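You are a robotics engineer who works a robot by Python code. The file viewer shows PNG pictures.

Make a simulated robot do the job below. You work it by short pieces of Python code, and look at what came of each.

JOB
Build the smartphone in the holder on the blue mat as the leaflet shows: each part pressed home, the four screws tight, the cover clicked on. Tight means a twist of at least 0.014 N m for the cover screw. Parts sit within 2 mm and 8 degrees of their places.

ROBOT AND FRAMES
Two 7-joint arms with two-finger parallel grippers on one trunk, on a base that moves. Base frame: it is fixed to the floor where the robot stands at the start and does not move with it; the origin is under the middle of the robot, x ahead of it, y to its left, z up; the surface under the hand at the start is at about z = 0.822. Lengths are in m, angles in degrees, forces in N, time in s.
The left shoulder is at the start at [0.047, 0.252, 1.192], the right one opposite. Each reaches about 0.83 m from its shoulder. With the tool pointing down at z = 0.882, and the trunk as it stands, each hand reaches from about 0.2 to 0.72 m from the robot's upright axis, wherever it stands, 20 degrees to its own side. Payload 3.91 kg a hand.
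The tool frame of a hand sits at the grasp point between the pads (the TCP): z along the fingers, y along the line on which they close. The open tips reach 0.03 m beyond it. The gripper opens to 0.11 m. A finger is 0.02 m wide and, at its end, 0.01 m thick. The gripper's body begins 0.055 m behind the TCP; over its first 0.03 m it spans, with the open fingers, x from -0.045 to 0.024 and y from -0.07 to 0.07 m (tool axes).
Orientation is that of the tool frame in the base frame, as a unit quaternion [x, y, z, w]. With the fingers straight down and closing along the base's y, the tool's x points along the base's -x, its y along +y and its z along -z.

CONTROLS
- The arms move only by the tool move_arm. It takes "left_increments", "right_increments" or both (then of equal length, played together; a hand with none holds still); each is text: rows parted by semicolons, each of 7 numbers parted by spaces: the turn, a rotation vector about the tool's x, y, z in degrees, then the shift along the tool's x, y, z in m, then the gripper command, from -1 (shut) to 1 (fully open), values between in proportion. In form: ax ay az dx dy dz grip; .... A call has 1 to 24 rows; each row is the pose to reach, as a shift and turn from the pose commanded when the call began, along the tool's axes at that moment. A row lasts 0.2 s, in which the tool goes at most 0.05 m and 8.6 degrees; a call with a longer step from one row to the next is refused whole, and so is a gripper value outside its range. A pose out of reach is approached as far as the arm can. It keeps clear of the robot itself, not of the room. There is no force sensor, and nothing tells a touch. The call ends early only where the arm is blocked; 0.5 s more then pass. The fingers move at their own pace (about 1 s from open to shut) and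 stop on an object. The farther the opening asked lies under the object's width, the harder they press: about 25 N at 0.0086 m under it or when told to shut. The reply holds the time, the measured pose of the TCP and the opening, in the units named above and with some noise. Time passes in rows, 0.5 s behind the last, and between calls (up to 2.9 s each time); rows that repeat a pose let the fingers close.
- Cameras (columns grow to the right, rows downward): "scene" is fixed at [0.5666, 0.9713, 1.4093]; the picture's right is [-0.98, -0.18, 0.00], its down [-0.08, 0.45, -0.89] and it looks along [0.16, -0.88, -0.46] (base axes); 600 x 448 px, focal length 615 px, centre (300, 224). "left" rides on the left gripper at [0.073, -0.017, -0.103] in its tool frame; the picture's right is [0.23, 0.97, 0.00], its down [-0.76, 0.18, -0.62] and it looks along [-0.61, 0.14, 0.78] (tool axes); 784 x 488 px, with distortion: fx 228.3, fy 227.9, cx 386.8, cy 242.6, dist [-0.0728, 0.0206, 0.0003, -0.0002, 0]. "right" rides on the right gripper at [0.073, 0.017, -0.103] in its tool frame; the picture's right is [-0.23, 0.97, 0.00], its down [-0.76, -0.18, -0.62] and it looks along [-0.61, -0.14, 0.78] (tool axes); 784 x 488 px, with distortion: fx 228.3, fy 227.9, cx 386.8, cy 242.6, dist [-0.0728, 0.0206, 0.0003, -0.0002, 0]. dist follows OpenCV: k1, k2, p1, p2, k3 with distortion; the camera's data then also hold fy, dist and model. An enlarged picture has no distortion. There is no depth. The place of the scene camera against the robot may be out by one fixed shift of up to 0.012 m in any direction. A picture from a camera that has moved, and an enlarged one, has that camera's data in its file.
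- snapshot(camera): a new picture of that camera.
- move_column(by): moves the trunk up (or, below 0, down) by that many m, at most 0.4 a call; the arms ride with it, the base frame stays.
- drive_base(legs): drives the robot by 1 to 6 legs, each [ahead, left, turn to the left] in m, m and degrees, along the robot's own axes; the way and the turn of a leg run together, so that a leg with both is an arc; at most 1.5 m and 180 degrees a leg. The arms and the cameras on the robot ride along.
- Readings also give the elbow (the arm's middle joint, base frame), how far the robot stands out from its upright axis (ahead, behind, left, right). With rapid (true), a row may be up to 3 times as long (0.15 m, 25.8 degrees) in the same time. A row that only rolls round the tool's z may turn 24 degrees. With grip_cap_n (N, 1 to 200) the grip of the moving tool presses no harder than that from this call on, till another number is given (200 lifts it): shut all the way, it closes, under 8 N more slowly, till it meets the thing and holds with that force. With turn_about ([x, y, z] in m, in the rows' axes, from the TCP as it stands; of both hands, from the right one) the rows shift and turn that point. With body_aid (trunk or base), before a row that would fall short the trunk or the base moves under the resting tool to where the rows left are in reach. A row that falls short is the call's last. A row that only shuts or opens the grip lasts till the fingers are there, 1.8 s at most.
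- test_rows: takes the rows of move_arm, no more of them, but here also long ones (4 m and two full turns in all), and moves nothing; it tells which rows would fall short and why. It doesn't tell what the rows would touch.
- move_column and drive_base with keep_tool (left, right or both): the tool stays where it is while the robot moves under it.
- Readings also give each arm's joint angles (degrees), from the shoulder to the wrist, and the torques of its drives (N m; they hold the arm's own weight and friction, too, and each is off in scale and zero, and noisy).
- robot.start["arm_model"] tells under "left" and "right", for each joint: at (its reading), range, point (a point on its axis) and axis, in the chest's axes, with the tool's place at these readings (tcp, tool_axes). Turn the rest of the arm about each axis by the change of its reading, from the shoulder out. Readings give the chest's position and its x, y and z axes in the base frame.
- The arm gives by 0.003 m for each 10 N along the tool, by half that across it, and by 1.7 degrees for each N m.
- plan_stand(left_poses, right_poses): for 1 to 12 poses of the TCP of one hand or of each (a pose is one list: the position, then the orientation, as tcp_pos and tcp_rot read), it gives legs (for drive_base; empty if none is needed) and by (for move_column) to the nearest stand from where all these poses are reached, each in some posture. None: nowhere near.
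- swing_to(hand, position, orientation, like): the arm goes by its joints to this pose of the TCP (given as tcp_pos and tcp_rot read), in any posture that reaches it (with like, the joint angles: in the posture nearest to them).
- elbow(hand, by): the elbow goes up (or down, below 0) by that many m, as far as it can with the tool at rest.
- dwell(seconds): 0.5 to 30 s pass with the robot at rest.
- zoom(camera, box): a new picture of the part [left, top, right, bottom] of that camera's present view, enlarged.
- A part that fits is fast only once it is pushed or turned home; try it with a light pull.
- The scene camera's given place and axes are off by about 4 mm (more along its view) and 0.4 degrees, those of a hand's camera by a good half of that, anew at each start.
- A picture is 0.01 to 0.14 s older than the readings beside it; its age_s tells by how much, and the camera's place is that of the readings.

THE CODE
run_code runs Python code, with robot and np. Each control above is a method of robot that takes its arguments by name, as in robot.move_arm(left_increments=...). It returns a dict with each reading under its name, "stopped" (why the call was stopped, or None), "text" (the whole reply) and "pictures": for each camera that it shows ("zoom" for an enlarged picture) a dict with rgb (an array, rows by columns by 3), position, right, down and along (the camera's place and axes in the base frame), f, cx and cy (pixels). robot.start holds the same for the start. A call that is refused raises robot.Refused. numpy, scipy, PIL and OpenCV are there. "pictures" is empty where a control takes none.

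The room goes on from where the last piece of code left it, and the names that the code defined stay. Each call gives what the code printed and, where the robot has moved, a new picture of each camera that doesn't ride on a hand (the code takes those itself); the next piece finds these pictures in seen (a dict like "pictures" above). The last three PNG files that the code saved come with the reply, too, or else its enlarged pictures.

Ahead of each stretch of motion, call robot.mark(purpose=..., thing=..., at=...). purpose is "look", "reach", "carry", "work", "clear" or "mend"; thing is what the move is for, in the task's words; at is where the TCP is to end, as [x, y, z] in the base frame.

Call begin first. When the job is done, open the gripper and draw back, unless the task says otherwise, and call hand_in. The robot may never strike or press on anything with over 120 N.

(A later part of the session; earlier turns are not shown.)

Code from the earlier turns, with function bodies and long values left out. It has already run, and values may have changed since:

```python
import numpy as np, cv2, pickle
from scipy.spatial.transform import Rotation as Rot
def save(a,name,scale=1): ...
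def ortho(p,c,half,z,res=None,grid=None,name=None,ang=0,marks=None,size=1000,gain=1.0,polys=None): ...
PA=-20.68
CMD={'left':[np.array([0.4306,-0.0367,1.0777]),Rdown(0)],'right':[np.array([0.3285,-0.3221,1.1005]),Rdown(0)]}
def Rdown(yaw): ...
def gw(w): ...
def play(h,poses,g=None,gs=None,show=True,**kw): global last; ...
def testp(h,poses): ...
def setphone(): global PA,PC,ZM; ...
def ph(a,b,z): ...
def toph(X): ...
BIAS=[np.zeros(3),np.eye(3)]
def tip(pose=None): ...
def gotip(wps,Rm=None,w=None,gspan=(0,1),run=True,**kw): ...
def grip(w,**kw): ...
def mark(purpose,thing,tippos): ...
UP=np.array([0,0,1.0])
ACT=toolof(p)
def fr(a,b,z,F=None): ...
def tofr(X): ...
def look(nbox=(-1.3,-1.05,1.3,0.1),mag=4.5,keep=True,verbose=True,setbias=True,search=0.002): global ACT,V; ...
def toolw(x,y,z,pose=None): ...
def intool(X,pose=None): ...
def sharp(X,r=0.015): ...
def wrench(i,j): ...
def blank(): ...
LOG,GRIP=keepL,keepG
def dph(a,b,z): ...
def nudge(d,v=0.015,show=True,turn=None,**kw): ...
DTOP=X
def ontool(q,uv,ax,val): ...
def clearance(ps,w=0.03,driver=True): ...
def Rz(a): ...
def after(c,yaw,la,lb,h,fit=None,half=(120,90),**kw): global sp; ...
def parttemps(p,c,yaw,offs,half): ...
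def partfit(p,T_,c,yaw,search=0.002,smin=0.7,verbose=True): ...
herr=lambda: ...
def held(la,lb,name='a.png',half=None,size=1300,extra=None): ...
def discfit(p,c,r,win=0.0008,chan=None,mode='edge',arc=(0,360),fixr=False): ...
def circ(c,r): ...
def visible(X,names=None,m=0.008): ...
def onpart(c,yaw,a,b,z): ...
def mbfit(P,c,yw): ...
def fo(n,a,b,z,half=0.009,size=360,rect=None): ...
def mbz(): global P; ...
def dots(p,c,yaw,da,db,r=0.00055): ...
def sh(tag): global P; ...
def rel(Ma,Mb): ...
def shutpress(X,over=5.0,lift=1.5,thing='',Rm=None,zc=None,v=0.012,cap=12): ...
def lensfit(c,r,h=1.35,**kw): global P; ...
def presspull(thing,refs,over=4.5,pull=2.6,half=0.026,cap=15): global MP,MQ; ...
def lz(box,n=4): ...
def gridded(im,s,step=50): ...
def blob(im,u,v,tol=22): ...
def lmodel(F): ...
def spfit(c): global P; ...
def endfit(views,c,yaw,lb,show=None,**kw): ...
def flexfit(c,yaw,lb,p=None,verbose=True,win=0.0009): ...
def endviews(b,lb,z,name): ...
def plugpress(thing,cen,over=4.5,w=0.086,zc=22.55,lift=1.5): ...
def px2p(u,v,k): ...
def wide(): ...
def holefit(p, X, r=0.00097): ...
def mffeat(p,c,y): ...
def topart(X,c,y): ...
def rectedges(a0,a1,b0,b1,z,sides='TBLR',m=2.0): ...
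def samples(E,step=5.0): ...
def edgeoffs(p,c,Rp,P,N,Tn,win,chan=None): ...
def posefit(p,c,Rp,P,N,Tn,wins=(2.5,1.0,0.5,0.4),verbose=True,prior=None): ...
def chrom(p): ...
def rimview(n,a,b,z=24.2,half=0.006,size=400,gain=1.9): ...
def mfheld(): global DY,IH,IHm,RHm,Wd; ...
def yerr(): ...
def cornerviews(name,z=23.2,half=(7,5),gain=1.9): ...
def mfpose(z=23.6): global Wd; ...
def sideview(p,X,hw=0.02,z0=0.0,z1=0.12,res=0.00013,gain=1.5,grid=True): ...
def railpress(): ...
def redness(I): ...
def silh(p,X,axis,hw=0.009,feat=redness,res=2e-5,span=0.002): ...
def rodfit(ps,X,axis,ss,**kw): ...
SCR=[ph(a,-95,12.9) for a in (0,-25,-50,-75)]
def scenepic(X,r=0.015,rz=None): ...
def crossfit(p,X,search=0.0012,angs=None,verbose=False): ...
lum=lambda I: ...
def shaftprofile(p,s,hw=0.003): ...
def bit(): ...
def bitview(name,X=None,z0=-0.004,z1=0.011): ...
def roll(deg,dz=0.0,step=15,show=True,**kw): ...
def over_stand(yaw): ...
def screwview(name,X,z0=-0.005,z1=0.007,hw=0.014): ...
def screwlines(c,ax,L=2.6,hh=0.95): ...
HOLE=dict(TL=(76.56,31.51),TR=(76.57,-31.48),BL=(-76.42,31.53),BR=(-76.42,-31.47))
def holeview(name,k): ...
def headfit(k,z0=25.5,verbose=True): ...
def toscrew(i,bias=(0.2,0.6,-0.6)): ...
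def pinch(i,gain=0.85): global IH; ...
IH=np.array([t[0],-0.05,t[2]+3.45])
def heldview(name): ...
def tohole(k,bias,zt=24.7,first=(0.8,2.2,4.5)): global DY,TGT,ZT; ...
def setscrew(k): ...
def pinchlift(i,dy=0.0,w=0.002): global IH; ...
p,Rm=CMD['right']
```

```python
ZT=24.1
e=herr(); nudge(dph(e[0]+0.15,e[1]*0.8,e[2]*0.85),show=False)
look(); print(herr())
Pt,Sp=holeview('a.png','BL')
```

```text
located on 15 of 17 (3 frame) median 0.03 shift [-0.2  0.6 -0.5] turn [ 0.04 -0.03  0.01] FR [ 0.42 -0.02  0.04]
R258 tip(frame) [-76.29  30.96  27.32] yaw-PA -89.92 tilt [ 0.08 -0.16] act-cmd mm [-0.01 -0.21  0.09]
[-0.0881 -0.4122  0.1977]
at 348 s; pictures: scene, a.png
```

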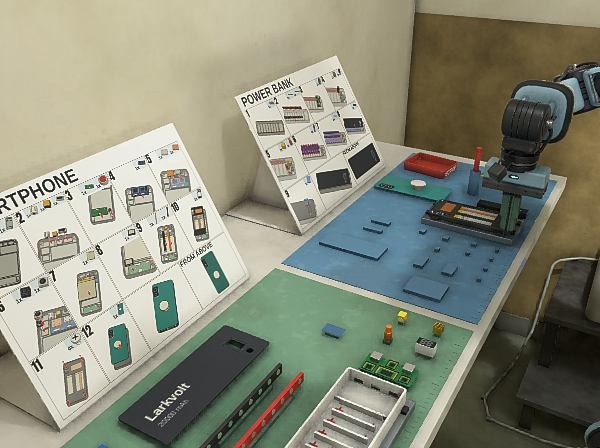

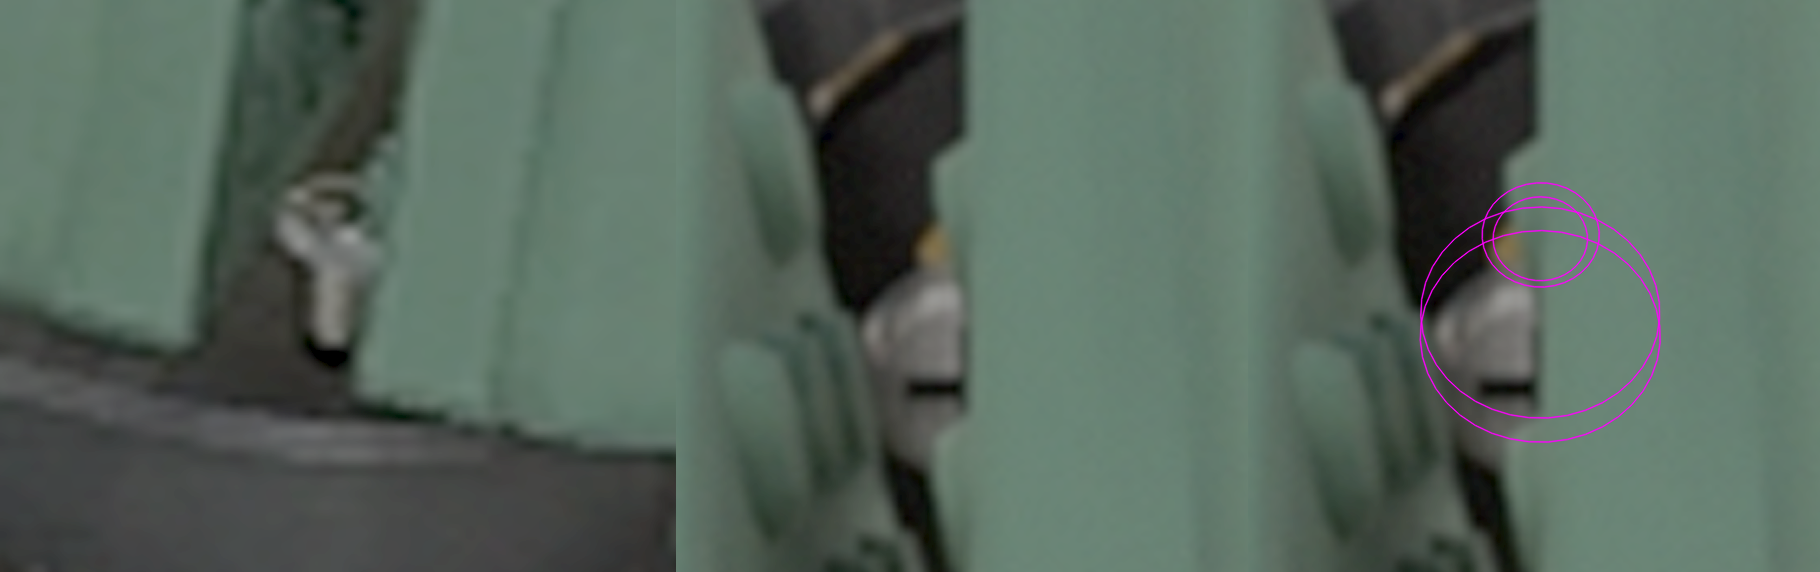

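```python
setscrew('BL')
```

```text
located on 16 of 16 (3 frame) median 0.03 shift [ 0.6 -0.   0.8] turn [-0.05  0.04 -0.06] FR [-0.37  0.02  0.05]
R259 tip(frame) [-74.78  31.36  25.4 ] yaw-PA -89.90 tilt [ 0.11 -0.09] act-cmd mm [ 0.84 -0.09 -0.16]
BL head z 26.05 side -0.02 angle 76.5 score 0.98
at 349 s; pictures: scene, a.png
```

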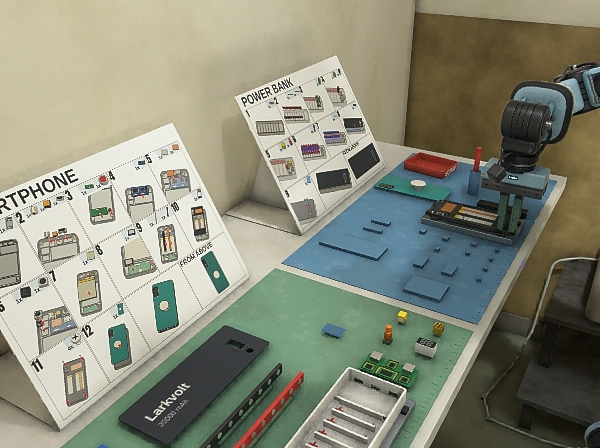

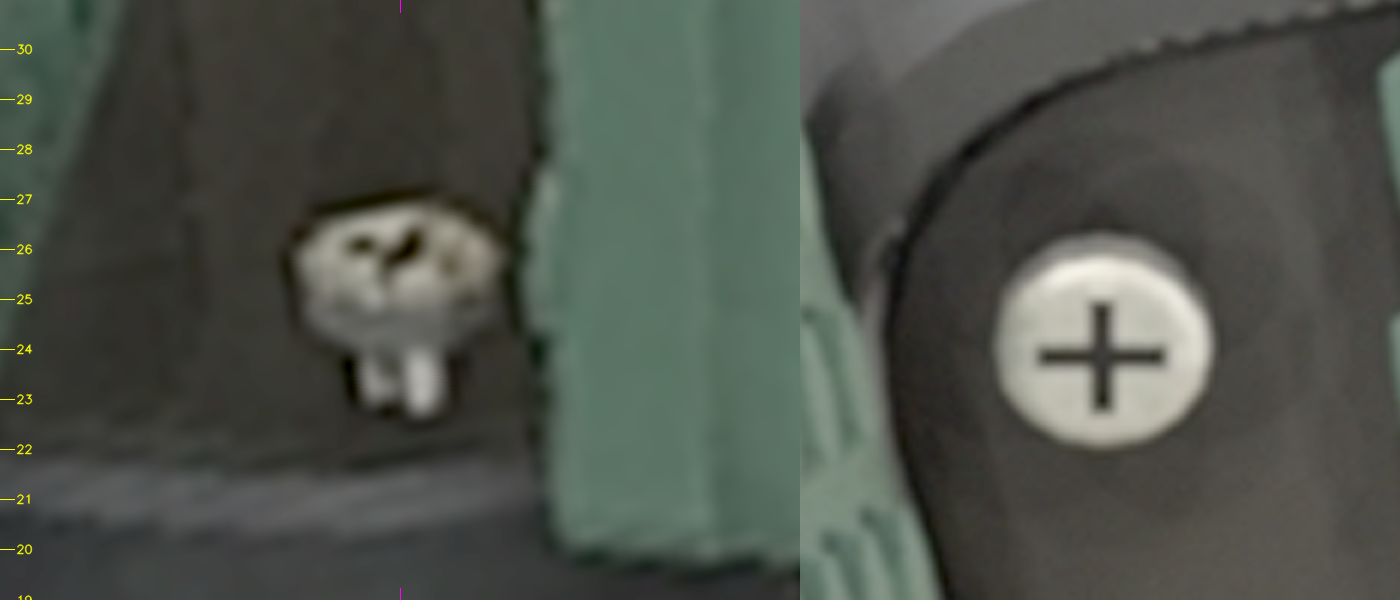

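```python
toscrew(3,bias=(0.6,-0.2,-0.5))
Pt,Sp=screwview('a.png',SCR[3],z0=-0.007,z1=0.005)
```

```text
t 350.7 tcp [ 0.3132 -0.2654  0.8647] -cmd mm [-0.1 -0.9  1.2] rot err [-0.05 -0.3  -0.05] w 0.0103 q [44.6, 90.5, -55.6, 136.3, -114.2, 68.4, -18.1] elb [0.1132, -0.4641, 1.1813] chest [0.0692, 0.1201, 1.1995]
located on 13 of 15 (0 frame) median 0.03 shift [ 0.5 -0.5 -0.4] turn [ 0.04 -0.04 -0.03] FR [-0.37  0.02  0.05]
R260 tip(frame) [-74.08 -95.59  12.7 ] yaw-PA -90.38 tilt [-0.42 -0.27] act-cmd mm [ 0.73 -0.85  0.  ]
cross at [-74.95 -94.98  12.9 ] angle 0.0 score 0.99
screw in tool [ 0.66 -0.6  29.8 ]
at 351 s; pictures: scene, a.png
```

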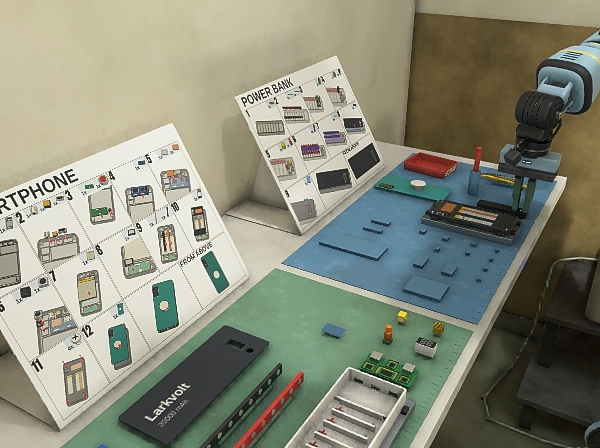

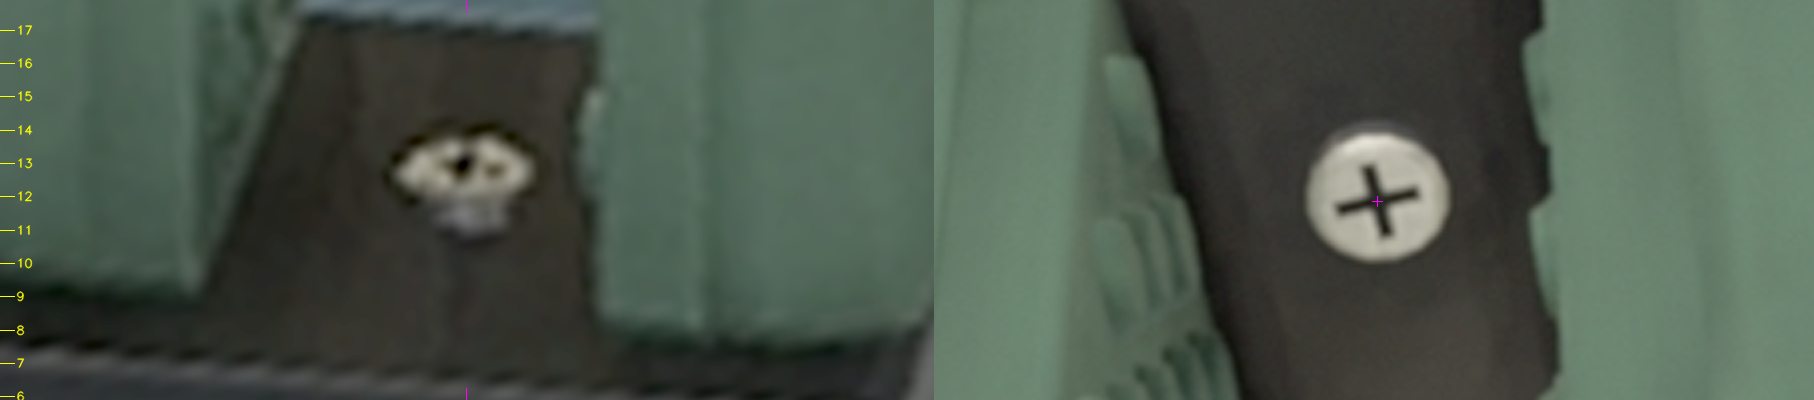

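```python
t=pinchlift(3,dy=-0.35)
if abs(t[1])<0.55 and 0.0026<=last['right_width']<0.0036:
    mark('carry','screw',fr(*HOLE['BR'],26))
    p,Rm=CMD['right']; play('right',[(p+UP*z/1000,Rm) for z in (1.0,2.0,3.0,4.0,5.0,6.0)],show=False)
    look(); print(last['right_width']); heldview('a.png')
```

```text
located on 12 of 14 (0 frame) median 0.04 shift [-0.2  0.8 -0.3] turn [-0.01 -0.06 -0.06] FR [-0.37  0.02  0.05]
R261 tip(frame) [-74.48 -95.42  12.69] yaw-PA -90.29 tilt [-0.31 -0.08] act-cmd mm [ 0.84 -0.73  0.29]
w 0.0023 screw in tool [ 0.49 -0.2  29.78]
at 352 s; pictures: scene, b.png
```

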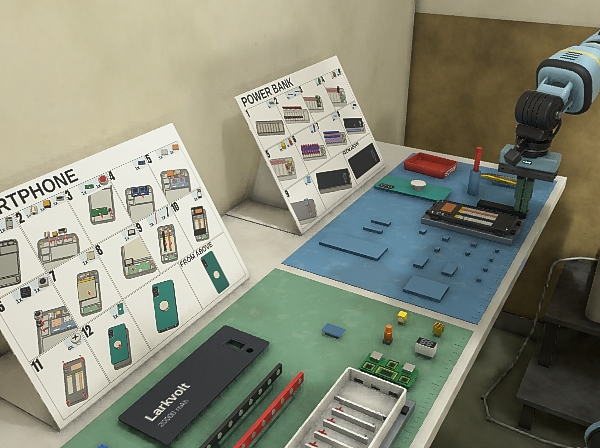

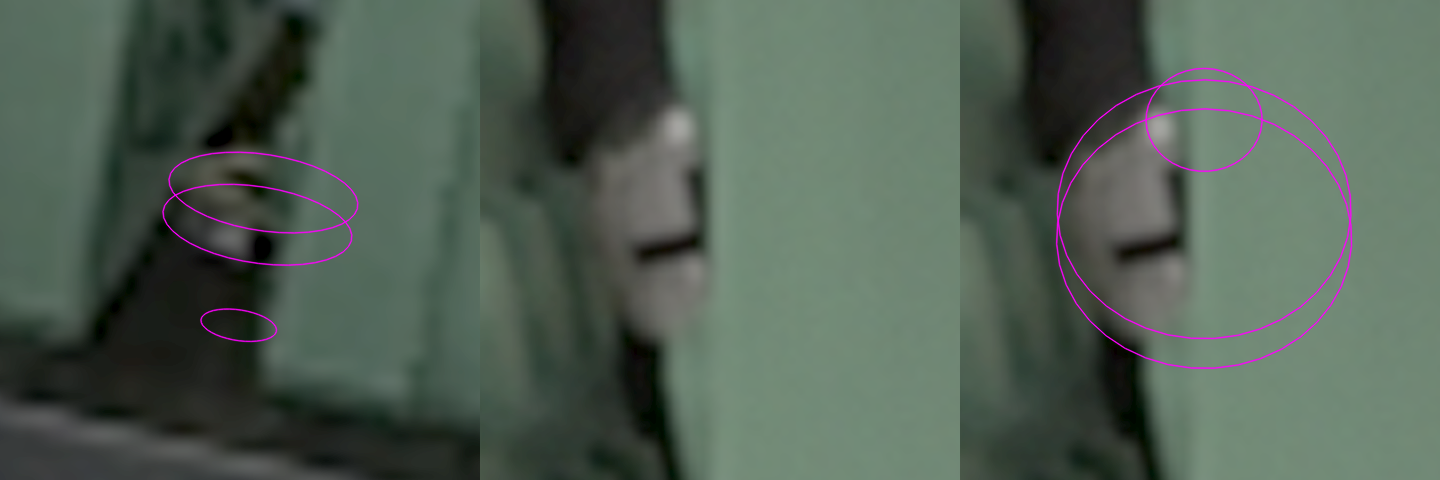

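```python
mark('carry','screw',fr(*HOLE['BR'],26))
p,Rm=CMD['right']; play('right',[(p+UP*z/1000,Rm) for z in (0.0,0.5,1.2,2.0,2.8,3.6,4.4,5.2)],show=False)
look(); print(last['right_width']); heldview('a.png')
```

```text
located on 13 of 14 (0 frame) median 0.03 shift [-0.6  0.3  0.2] turn [-0.07 -0.08 -0.06] FR [-0.37  0.02  0.05]
R262 tip(frame) [-74.83 -95.05  17.25] yaw-PA -90.33 tilt [-0.38 -0.01] act-cmd mm [ 0.68 -0.23 -0.35]
0.0028
at 354 s; pictures: scene, a.png
```

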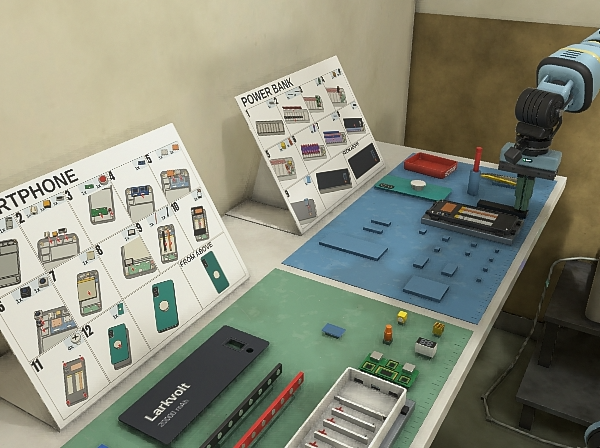

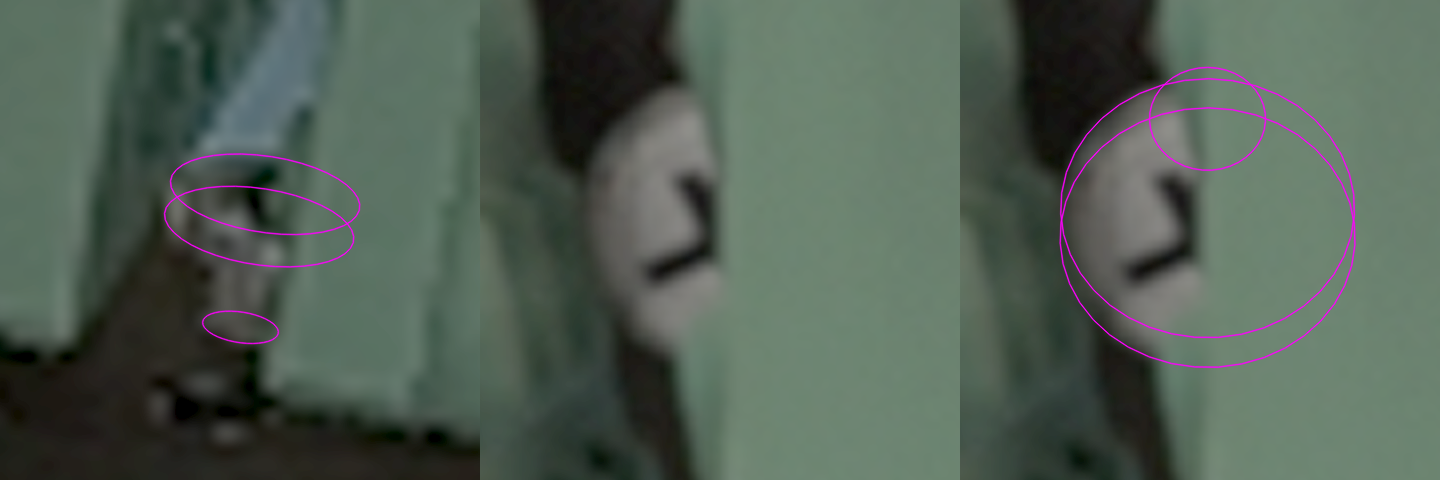

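```python
Pt,Sp=tohole('BR',(0.4,-0.3,0.0),first=(2.5,))
```

```text
(np.float64(45.4), 0, 0) every row is in reach
t 355.8 tcp [ 0.3338 -0.2051  0.8775] -cmd mm [-0.3 -0.2 -1.2] rot err [ 0.08  0.17 -0.06] w 0.0028 q [48.7, 77.0, -51.7, 138.4, -114.9, 83.7, -11.1] elb [0.1543, -0.4506, 1.1119] chest [0.0695, 0.12, 1.1994]
located on 5 of 5 (4 frame) median 0.02 shift [ 0.7  1.2 -0.9] turn [ 0.05 -0.04  0.07] FR [-0.17  0.04 -0.09]
R263 tip(frame) [-76.78 -31.71  26.98] yaw-PA -89.81 tilt [ 0.11 -0.01] act-cmd mm [ 0.29  0.17 -0.96]
[ 0.4098 -0.2535  0.9543]
at 356 s; pictures: scene, a.png
```

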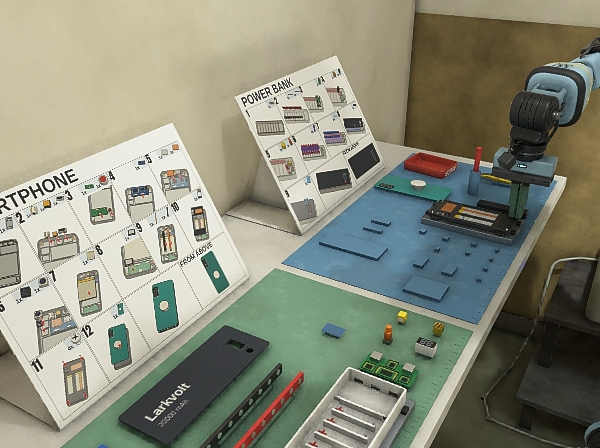

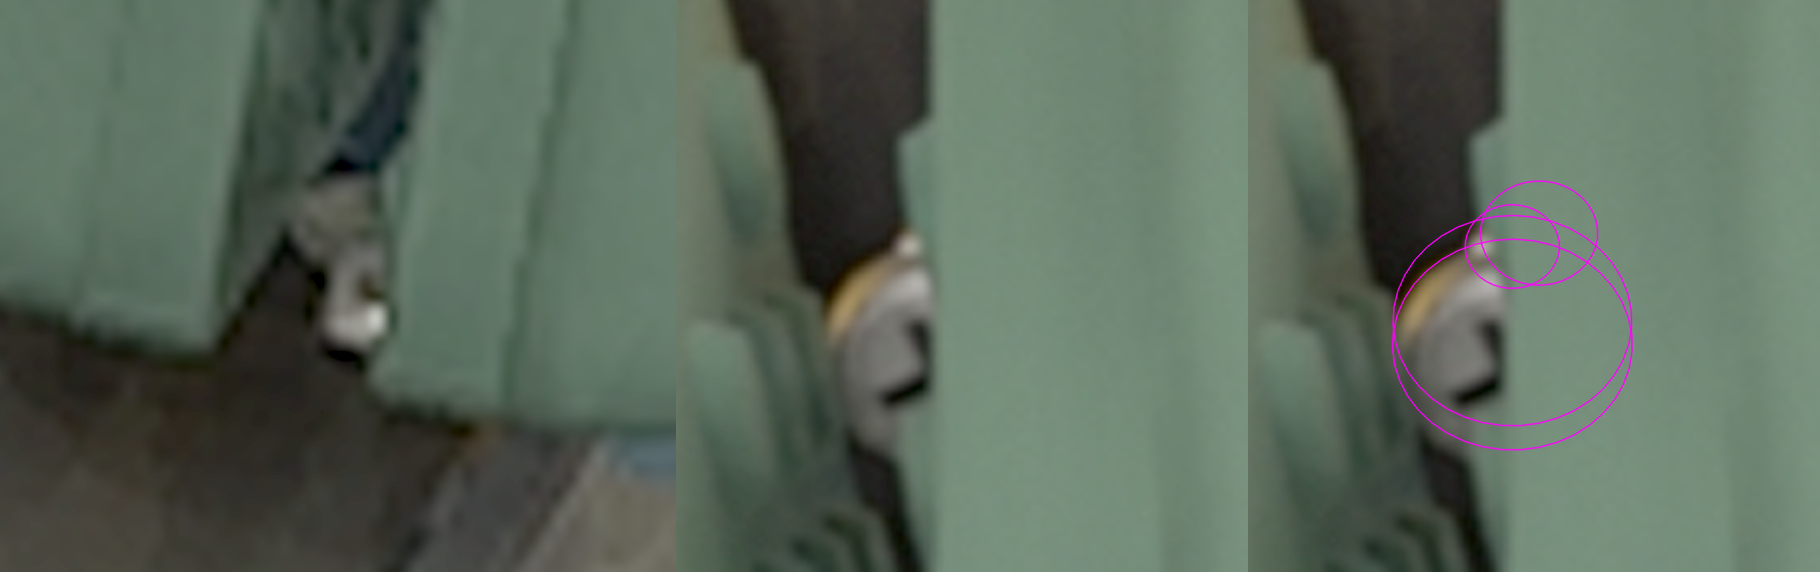

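```python
setscrew('BR')
cornerviews('b.png',z=26.0)
```

```text
located on 4 of 4 (4 frame) median 0.02 shift [ 0.9 -0.1 -0.6] turn [ 0.01  0.01 -0.01] FR [-0.27  0.01 -0.05]
R264 tip(frame) [-76.71 -31.75  26.11] yaw-PA -89.78 tilt [ 0.1 -0. ] act-cmd mm [ 0.24  0.07 -0.49]
BR head z 26.27 side -0.15 angle 13.5 score 0.99
at 357 s; pictures: scene, a.png, b.png
```

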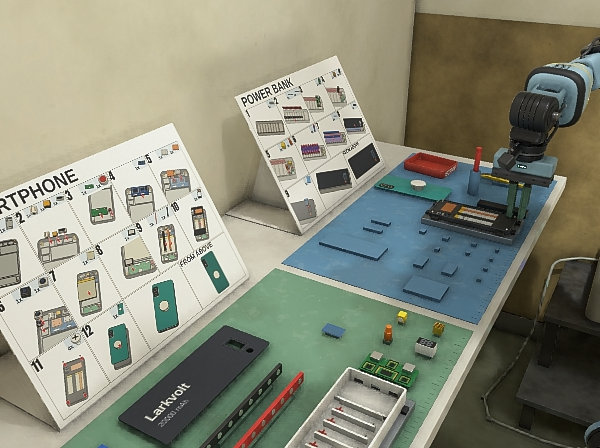

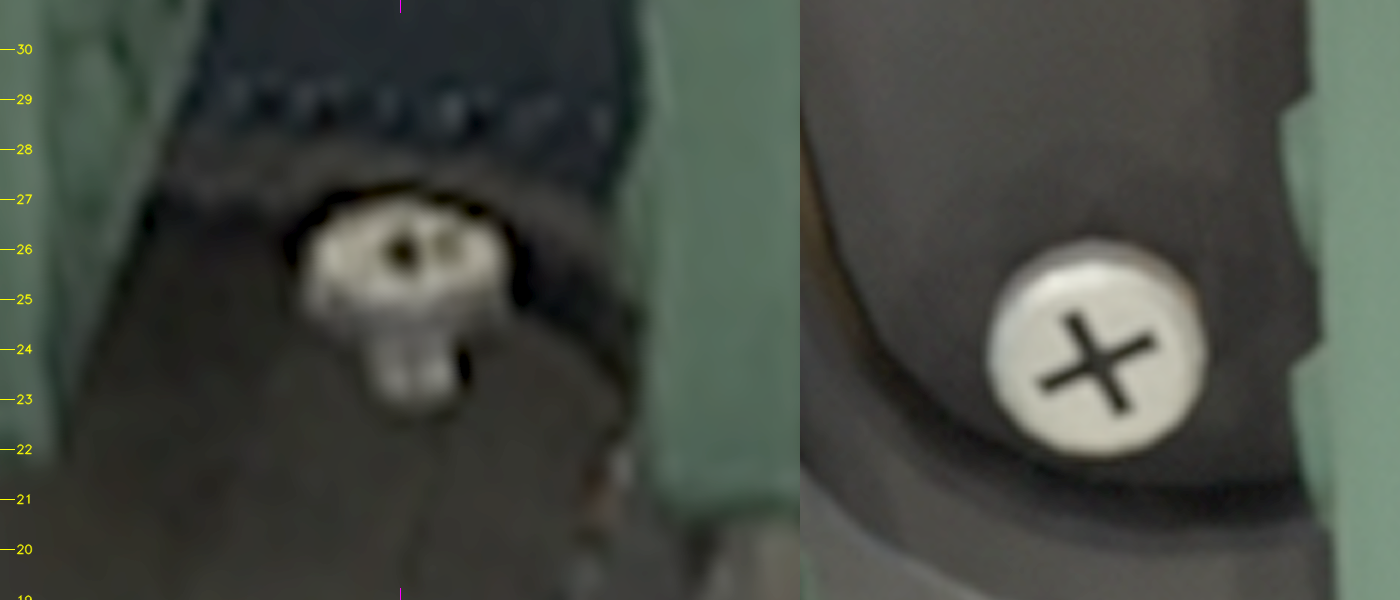

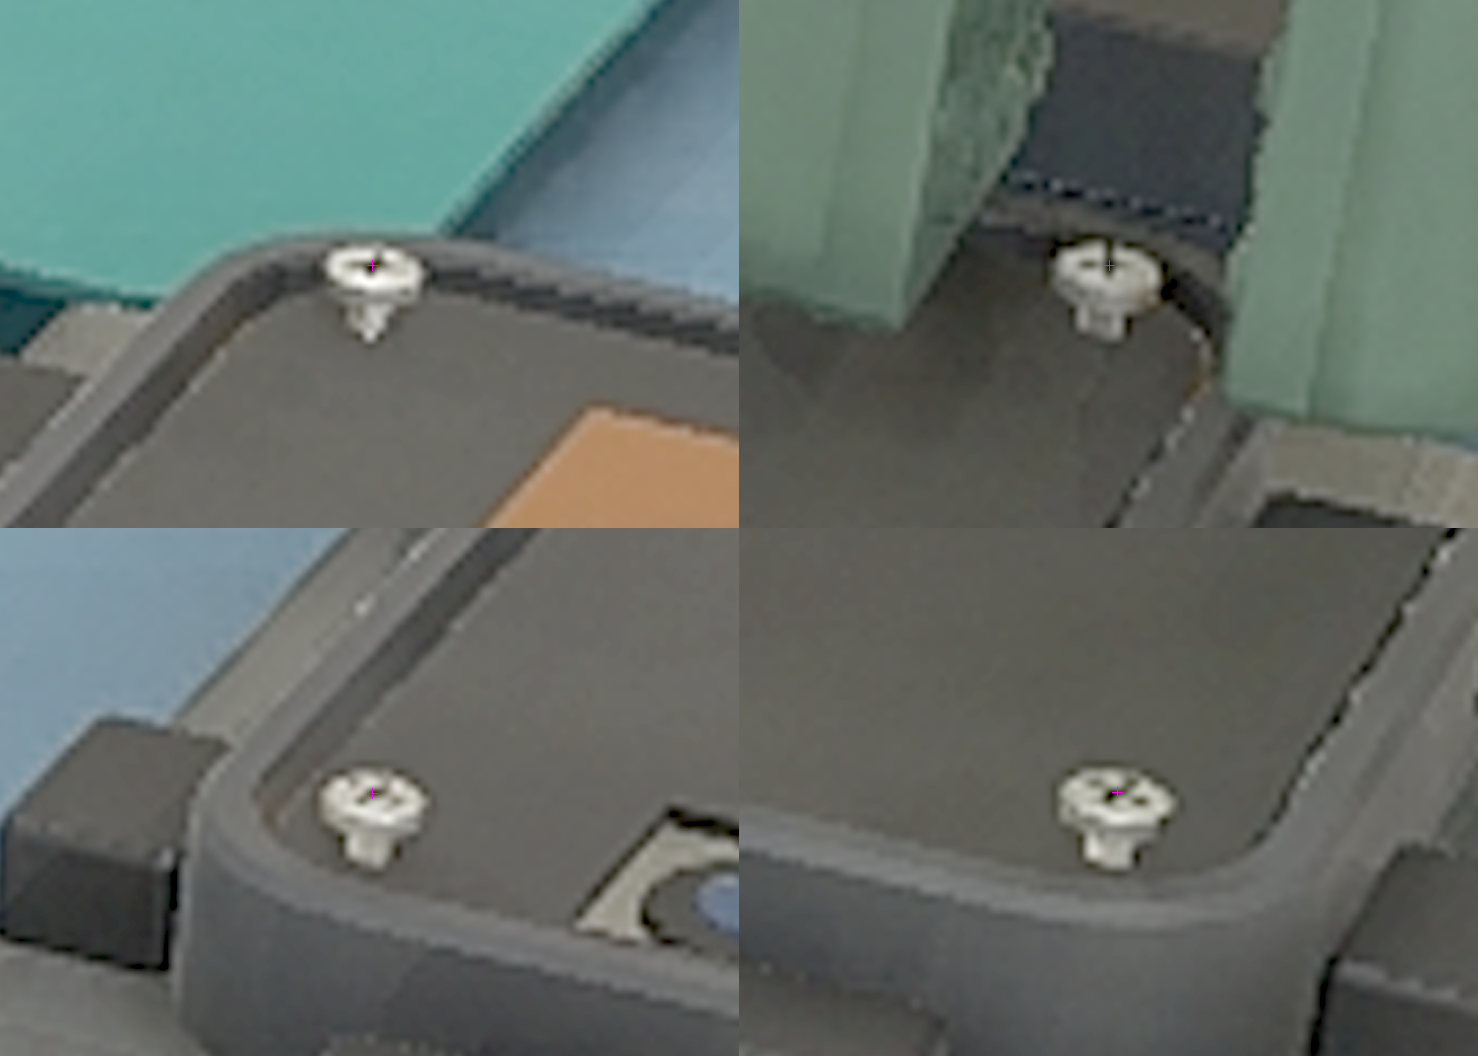

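```python
Sp=scenepic(ph(45,-155,85),0.012,0.035)
for z in (65,80,95): print(z,silh(Sp,ph(44.35,-154.7,z),UP)[1:])
DG=ph(44.4,-154.7,61)
mark('reach','screwdriver',DG)
BIAS[0]=np.array([0.1,-0.3,-0.9])/1000
t0=tip()
wps=[t0+UP*0.025,ph(44.4,-90,68),ph(44.4,-135,64),DG]
ps,gs=gotip(wps,Rdown(PA-90),w=0.03,gspan=(0.2,1),v=0.16,acc=0.28,rad=0.025,run=False)
for (p,Rm),g in zip(ps,gs): print(toph(p+Rm[:,2]*0.03).round(0),round(g,2),clearance([(p,Rm)],0.03)[0])
print(testp('right',ps)); blank()
```

```text
65 (np.float64(-0.0003100000000003534), np.float64(0.011619999999999527))
80 (np.float64(-8.000000000036277e-05), np.float64(0.011479999999999532))
95 (np.float64(0.0003399999999996201), np.float64(0.011959999999999513))
[-77. -32.  32.] -0.8 86.6
[-74. -33.  47.] -0.45 86.2
[-52. -43.  55.] -0.45 70.3
[-25. -56.  59.] -0.45 56.2
[  2. -69.  63.] -0.45 48.6
[ 28. -83.  67.] -0.45 43.6
[  44. -107.   67.] -0.45 26.6
[  44. -134.   65.] -0.45 2.9
[  44. -149.   63.] -0.45 -6.5
[  44. -154.   62.] -0.45 -6.5
every row is in reach
at 357 s; pictures: scene, none.png
```

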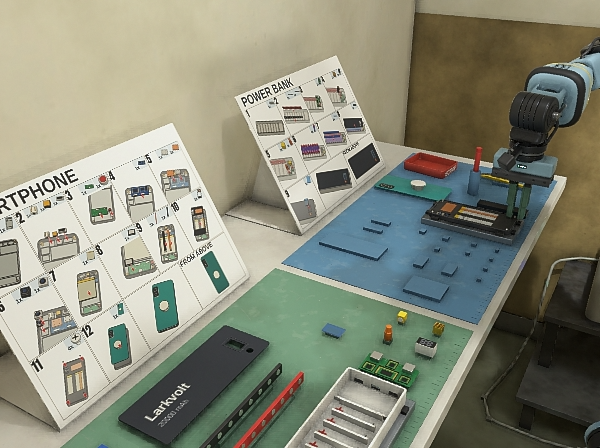

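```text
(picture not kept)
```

```python
wps=[t0+UP*0.025,ph(44.4,-78,68),ph(44.4,-135,64),DG]
gotip(wps,Rdown(PA-90),w=0.03,gspan=(0.2,1),v=0.13,acc=0.22,rad=0.025)
look()
Pc=sharp(DTOP,0.012); X=ph(44.85,-154.85,55.7); Pc2=sharp(X,0.016)
Xc_=np.r_[DTOP[:2],ZM+0.111]
save(np.hstack([ortho(Pc,Xc_,0.008,Xc_[2],size=700,ang=PA,gain=1.5,grid=0.001),ortho(Pc2,X,0.014,X[2],size=700,ang=PA,gain=1.5,grid=0.002)]),'a.png')
print(toph(DTOP),toph(toolw(0,0,-20.6)),toph(toolw(0,0,34.7)),toph(toolw(0,0,89)))
```

```text
t 359.8 tcp [ 0.4039 -0.3631  0.9125] -cmd mm [-0.4 -0.6 -0.2] rot err [0.18 0.17 0.16] w 0.0297 q [53.7, 88.7, -48.1, 113.3, -96.9, 76.5, -44.4] elb [0.122, -0.4654, 1.1762] chest [0.0694, 0.1199, 1.1994]
located on 34 of 34 (0 frame) median 0.08 shift [ 1.2 -0.5 -0.6] turn [-0.01 -0.04  0.03] FR [-0.27  0.01 -0.05]
R265 tip(frame) [  45.55 -155.4    61.04] yaw-PA -89.85 tilt [0.18 0.03] act-cmd mm [ 0.54 -1.34 -0.86]
[  44.1771 -154.6674  110.9914] [  45.2167 -155.573   111.6365] [  45.1235 -155.418    56.3368] [  45.0319 -155.2659    2.0371]
at 360 s; pictures: scene, a.png
```

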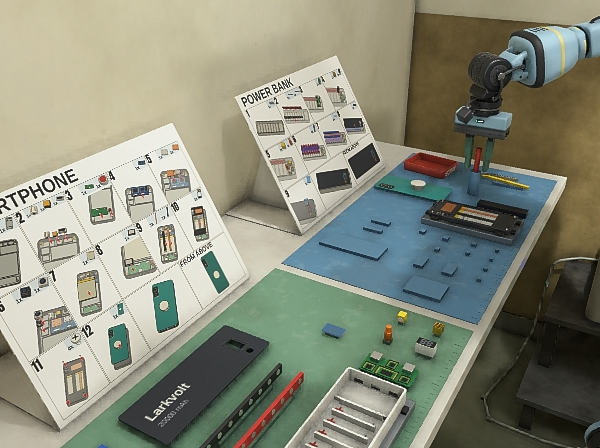

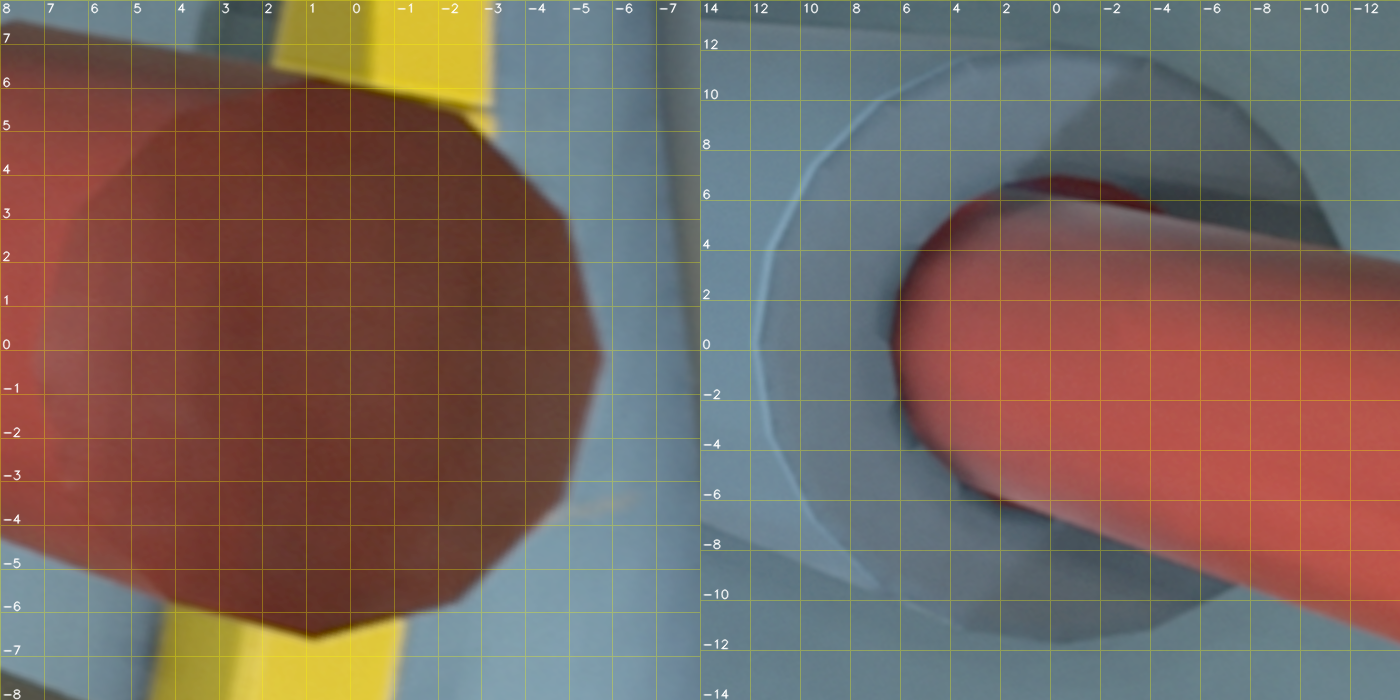

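```python
grip(None,grip_cap_n=20)
t0=tip(); X=fr(*HOLE['TR'],26.0)
tg=X+UP*(0.061+0.004)
mark('carry','screwdriver',tg)
BIAS[0]=np.array([0.3,-0.6,-0.8])/1000
wps=[t0+UP*0.075,np.r_[tg[:2],t0[2]+0.06],tg]
gotip(wps,Rdown(PA+13.5),v=0.13,acc=0.25,rad=0.016,rspan=(0.25,0.95))
look(); print(last["right joints allow a turn about the tool's z of"])
TIP=np.array([0,0,91.0])
Pt,Sp=bitview('a.png',bit(),z0=-0.008,z1=0.007)
```

```text
t 360.7 tcp [ 0.404  -0.363   0.9124] -cmd mm [-0.3 -0.5 -0.3] rot err [ 0.22 -0.08 -0.16] w 0.0113 q [53.6, 88.7, -48.1, 113.3, -97.0, 76.4, -44.0] elb [0.122, -0.4654, 1.1762] chest [0.0695, 0.1199, 1.1994]
t 365.6 tcp [ 0.4783 -0.2586  0.9439] -cmd mm [ 0.8 -0.3  1.3] rot err [-0.27  0.22 -0.25] w 0.0113 q [67.6, 64.7, -47.5, 110.5, -105.4, 98.4, -134.1] elb [0.2212, -0.4233, 1.0981] chest [0.0683, 0.1201, 1.1997]
located on 27 of 28 (3 frame) median 0.05 shift [-0.1  0.2  0.8] turn [-0.02  0.02 -0.02] FR [-0.37 -0.03 -0.04]
R266 tip(frame) [ 76.95 -30.51  91.7 ] yaw-PA 13.01 tilt [-0.39  0.09] act-cmd mm [ 0.95  0.39 -0.11]
[310.0, -40.0]
at 366 s; pictures: scene, a.png
```

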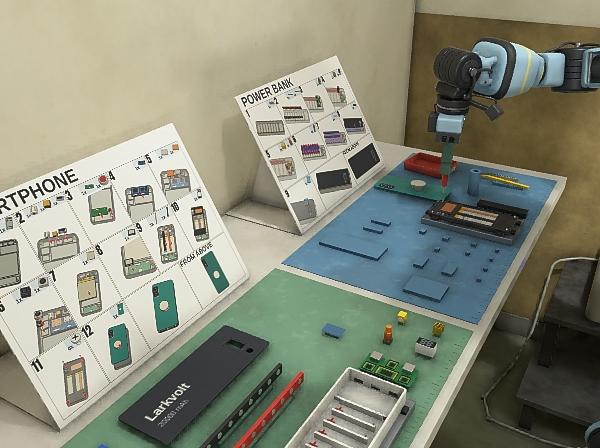

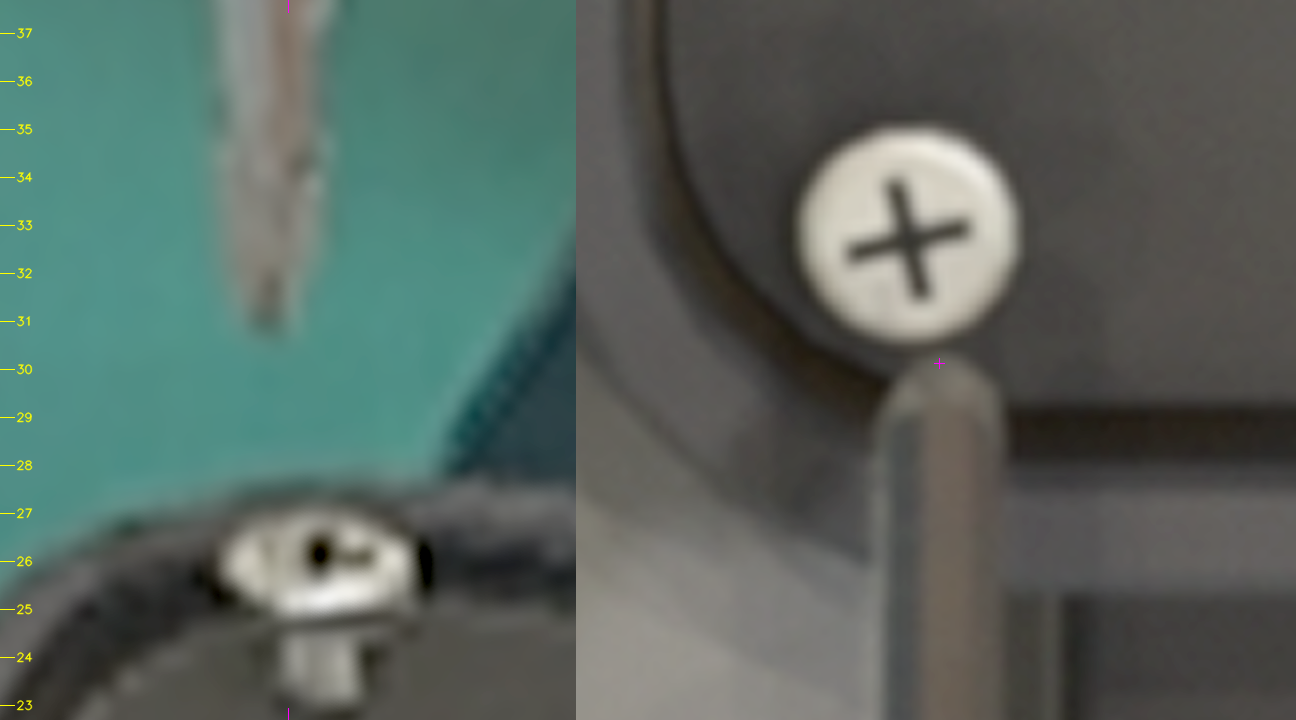

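```python
TIP=np.array([-0.4,-0.1,90.95])
def berr(k,z=26.0): return np.array([*HOLE[k],z])-tofr(bit())
print(berr('TR')); headfit('TR',26.0)
e=berr('TR'); mark('work','screw',fr(*HOLE['TR'],26+61))
nudge(dph(e[0]*0.8,e[1]*0.8,e[2]+1.0),v=0.012,show=False)
look(); print(berr('TR'))
Pt,Sp=bitview('a.png',fr(*HOLE['TR'],26),z0=-0.006,z1=0.009)
```

```text
[-0.8482 -0.5368 -4.7472]
TR head z 26.01 side -0.00 angle 13.5 score 0.98
located on 28 of 29 (4 frame) median 0.05 shift [-0.4 -0.9 -0.7] turn [-0.02 -0.01 -0.05] FR [-0.38 -0.04 -0.07]
R267 tip(frame) [ 75.61 -31.37  87.93] yaw-PA 12.97 tilt [-0.42  0.06] act-cmd mm [ 0.12  0.2  -0.12]
[ 0.4443  0.3302 -0.9853]
at 366 s; pictures: scene, a.png
```

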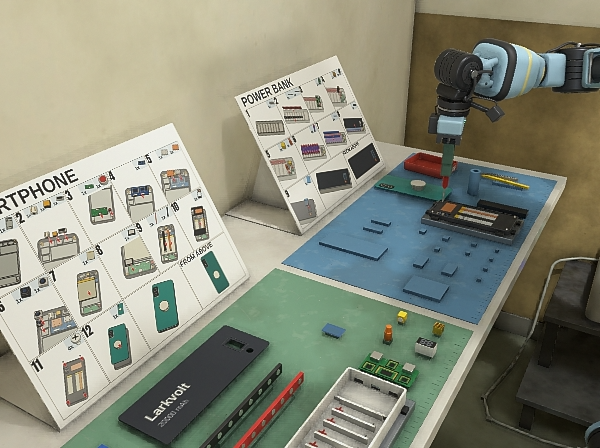

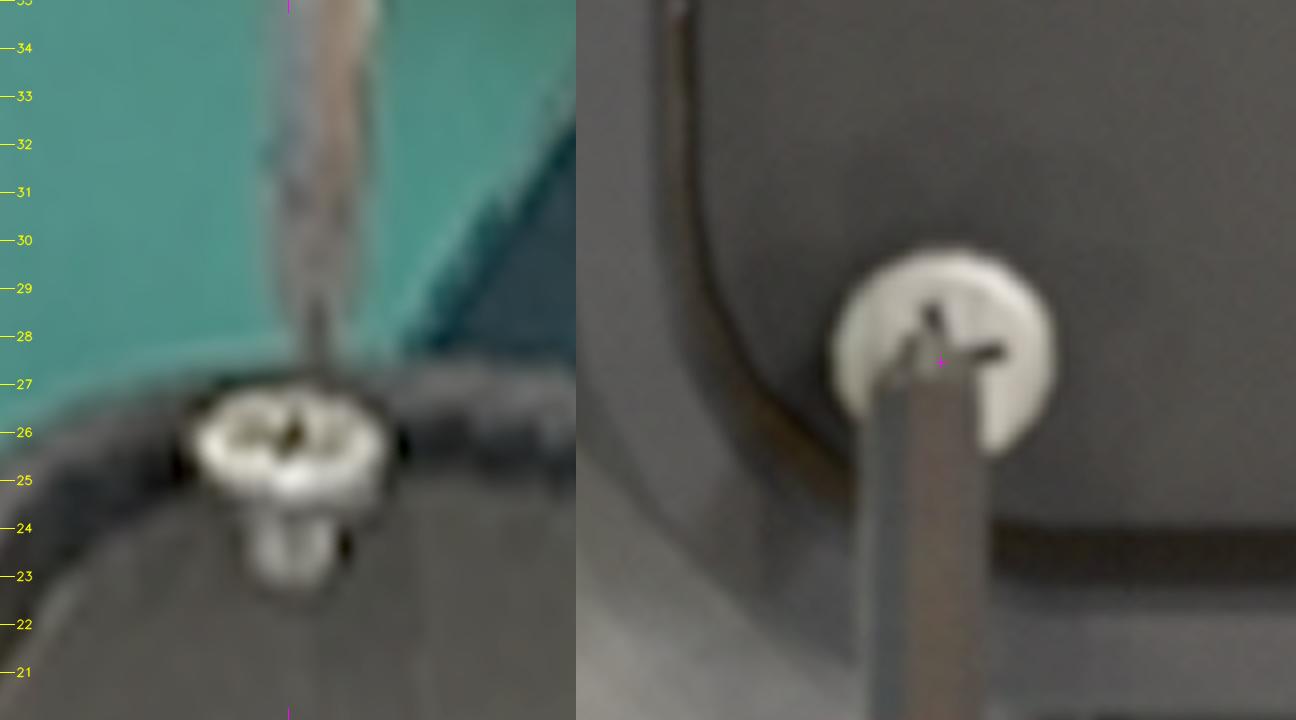

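```python
i0=len(LOG)-1
p,Rm=CMD['right']; d=dph(0.25,0.2,0)
play('right',[(p+d-UP*z/1000,Rm) for z in (0.5,1.4,2.4)],show=False)
look(setbias=False); print(berr('TR'),wrench(i0,len(LOG)-1))
Pt,Sp=bitview('a.png',fr(*HOLE['TR'],26),z0=-0.006,z1=0.009)
```

```text
located on 27 of 28 (4 frame) median 0.07 shift [-0.2 -0.9 -0.6] turn [ 0.05  0.1  -0.02] FR [-0.39 -0.05 -0.09]
R268 tip(frame) [ 75.68 -31.5   86.49] yaw-PA 12.94 tilt [-0.41  0.03] act-cmd mm [-0.2  -0.08  0.84]
[0.3543 0.4395 0.4573] [ 2.2566  0.3846 -4.7401]
at 367 s; pictures: scene, a.png
```

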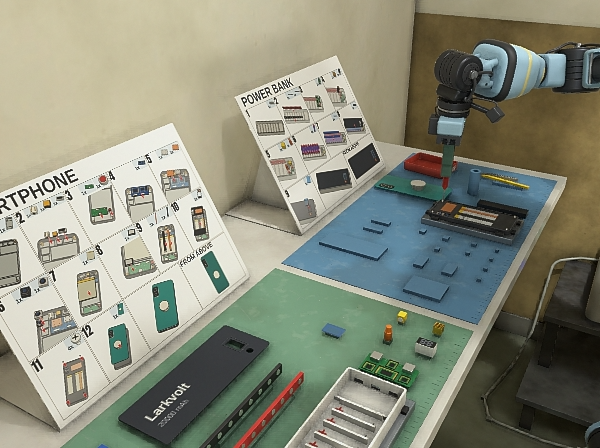

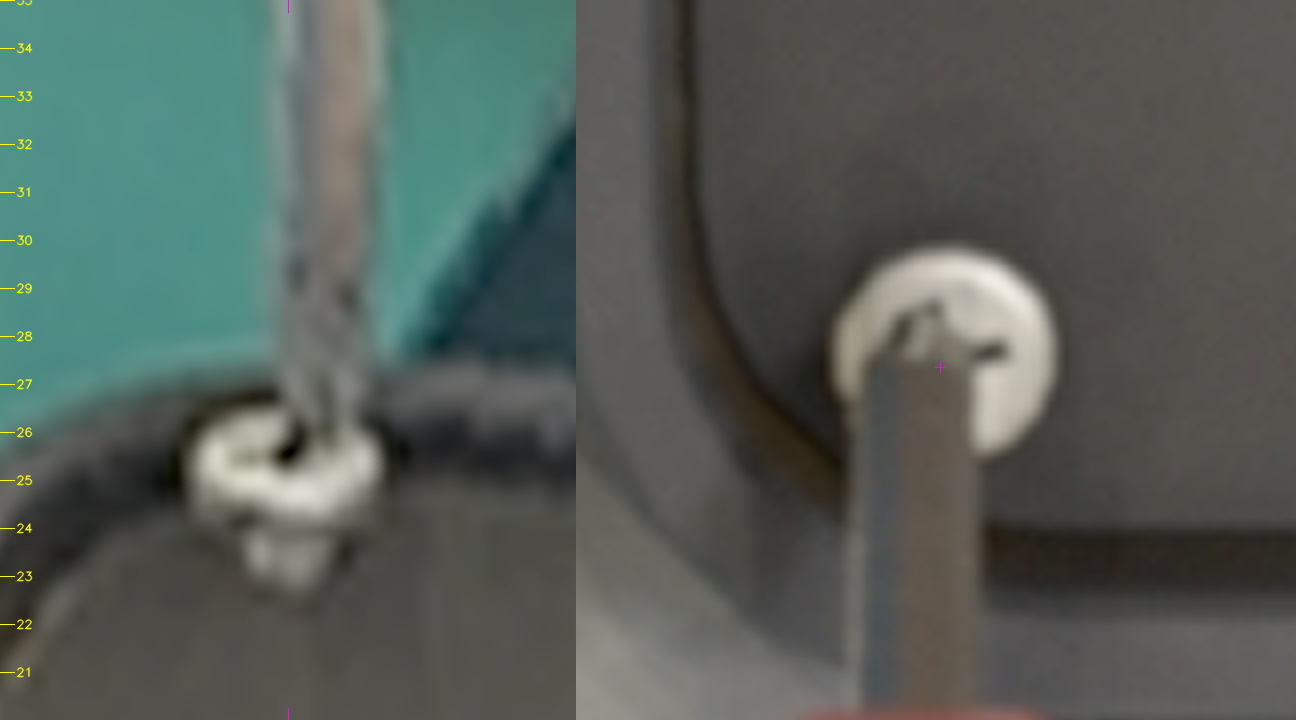

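```python
def turn(deg,dz=0.0,d=(0,0),step=20,show=False,**kw):
    "turns clockwise about the bit, sinking dz mm and shifting by d (a,b in mm)"
    p,Rm=CMD['right']; n=max(1,int(np.ceil(abs(deg)/step))); ps=[]
    for k in range(1,n+1):
        R2=Rm@Rot.from_euler('z',deg*k/n,degrees=True).as_matrix()
        ps.append((p+(Rm-R2)@TIP/1000-UP*dz/1000*k/n+dph(d[0],d[1],0)*min(1,k/2),R2))
    return play('right',ps,show=show,**kw)
def headview(k,name='a.png',z=None):
    z=tofr(bit())[2] if z is None else z
    X=fr(*HOLE[k],z); Pt=sharp(X,0.01); Sp=scenepic(X,0.01,0.012)
    a=sideview(Sp,fr(*HOLE[k],23),hw=0.005,z0=0.0205,z1=0.0305,res=0.01/600)[:600]
    b=ortho(Pt,X,0.003,X[2],size=600,ang=PA,gain=1.3,grid=0.001,marks=[bit()])
    save(np.hstack([a,b[:a.shape[0]]]),name); return Pt,Sp
i0=len(LOG)-1
turn(60,d=(0.2,0.25),step=15)
look(setbias=False); print(berr('TR'),wrench(i0,len(LOG)-1),last['right_joint torques'])
Pt,Sp=headview('TR')
```

```text
located on 42 of 43 (3 frame) median 0.04 shift [-1.5  0.5 -1.4] turn [ 0.03 -0.03  0.08] FR [-0.31 -0.08 -0.07]
R269 tip(frame) [ 76.21 -30.45  86.31] yaw-PA -46.60 tilt [-0.46 -0.09] act-cmd mm [0.08 0.28 0.65]
[-0.107  -0.2433  0.637 ] [-0.8737  0.0741  0.7981] [10.17, 7.41, 7.37, 1.16, 0.11, 0.03, 0.06]
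at 369 s; pictures: scene, a.png
```

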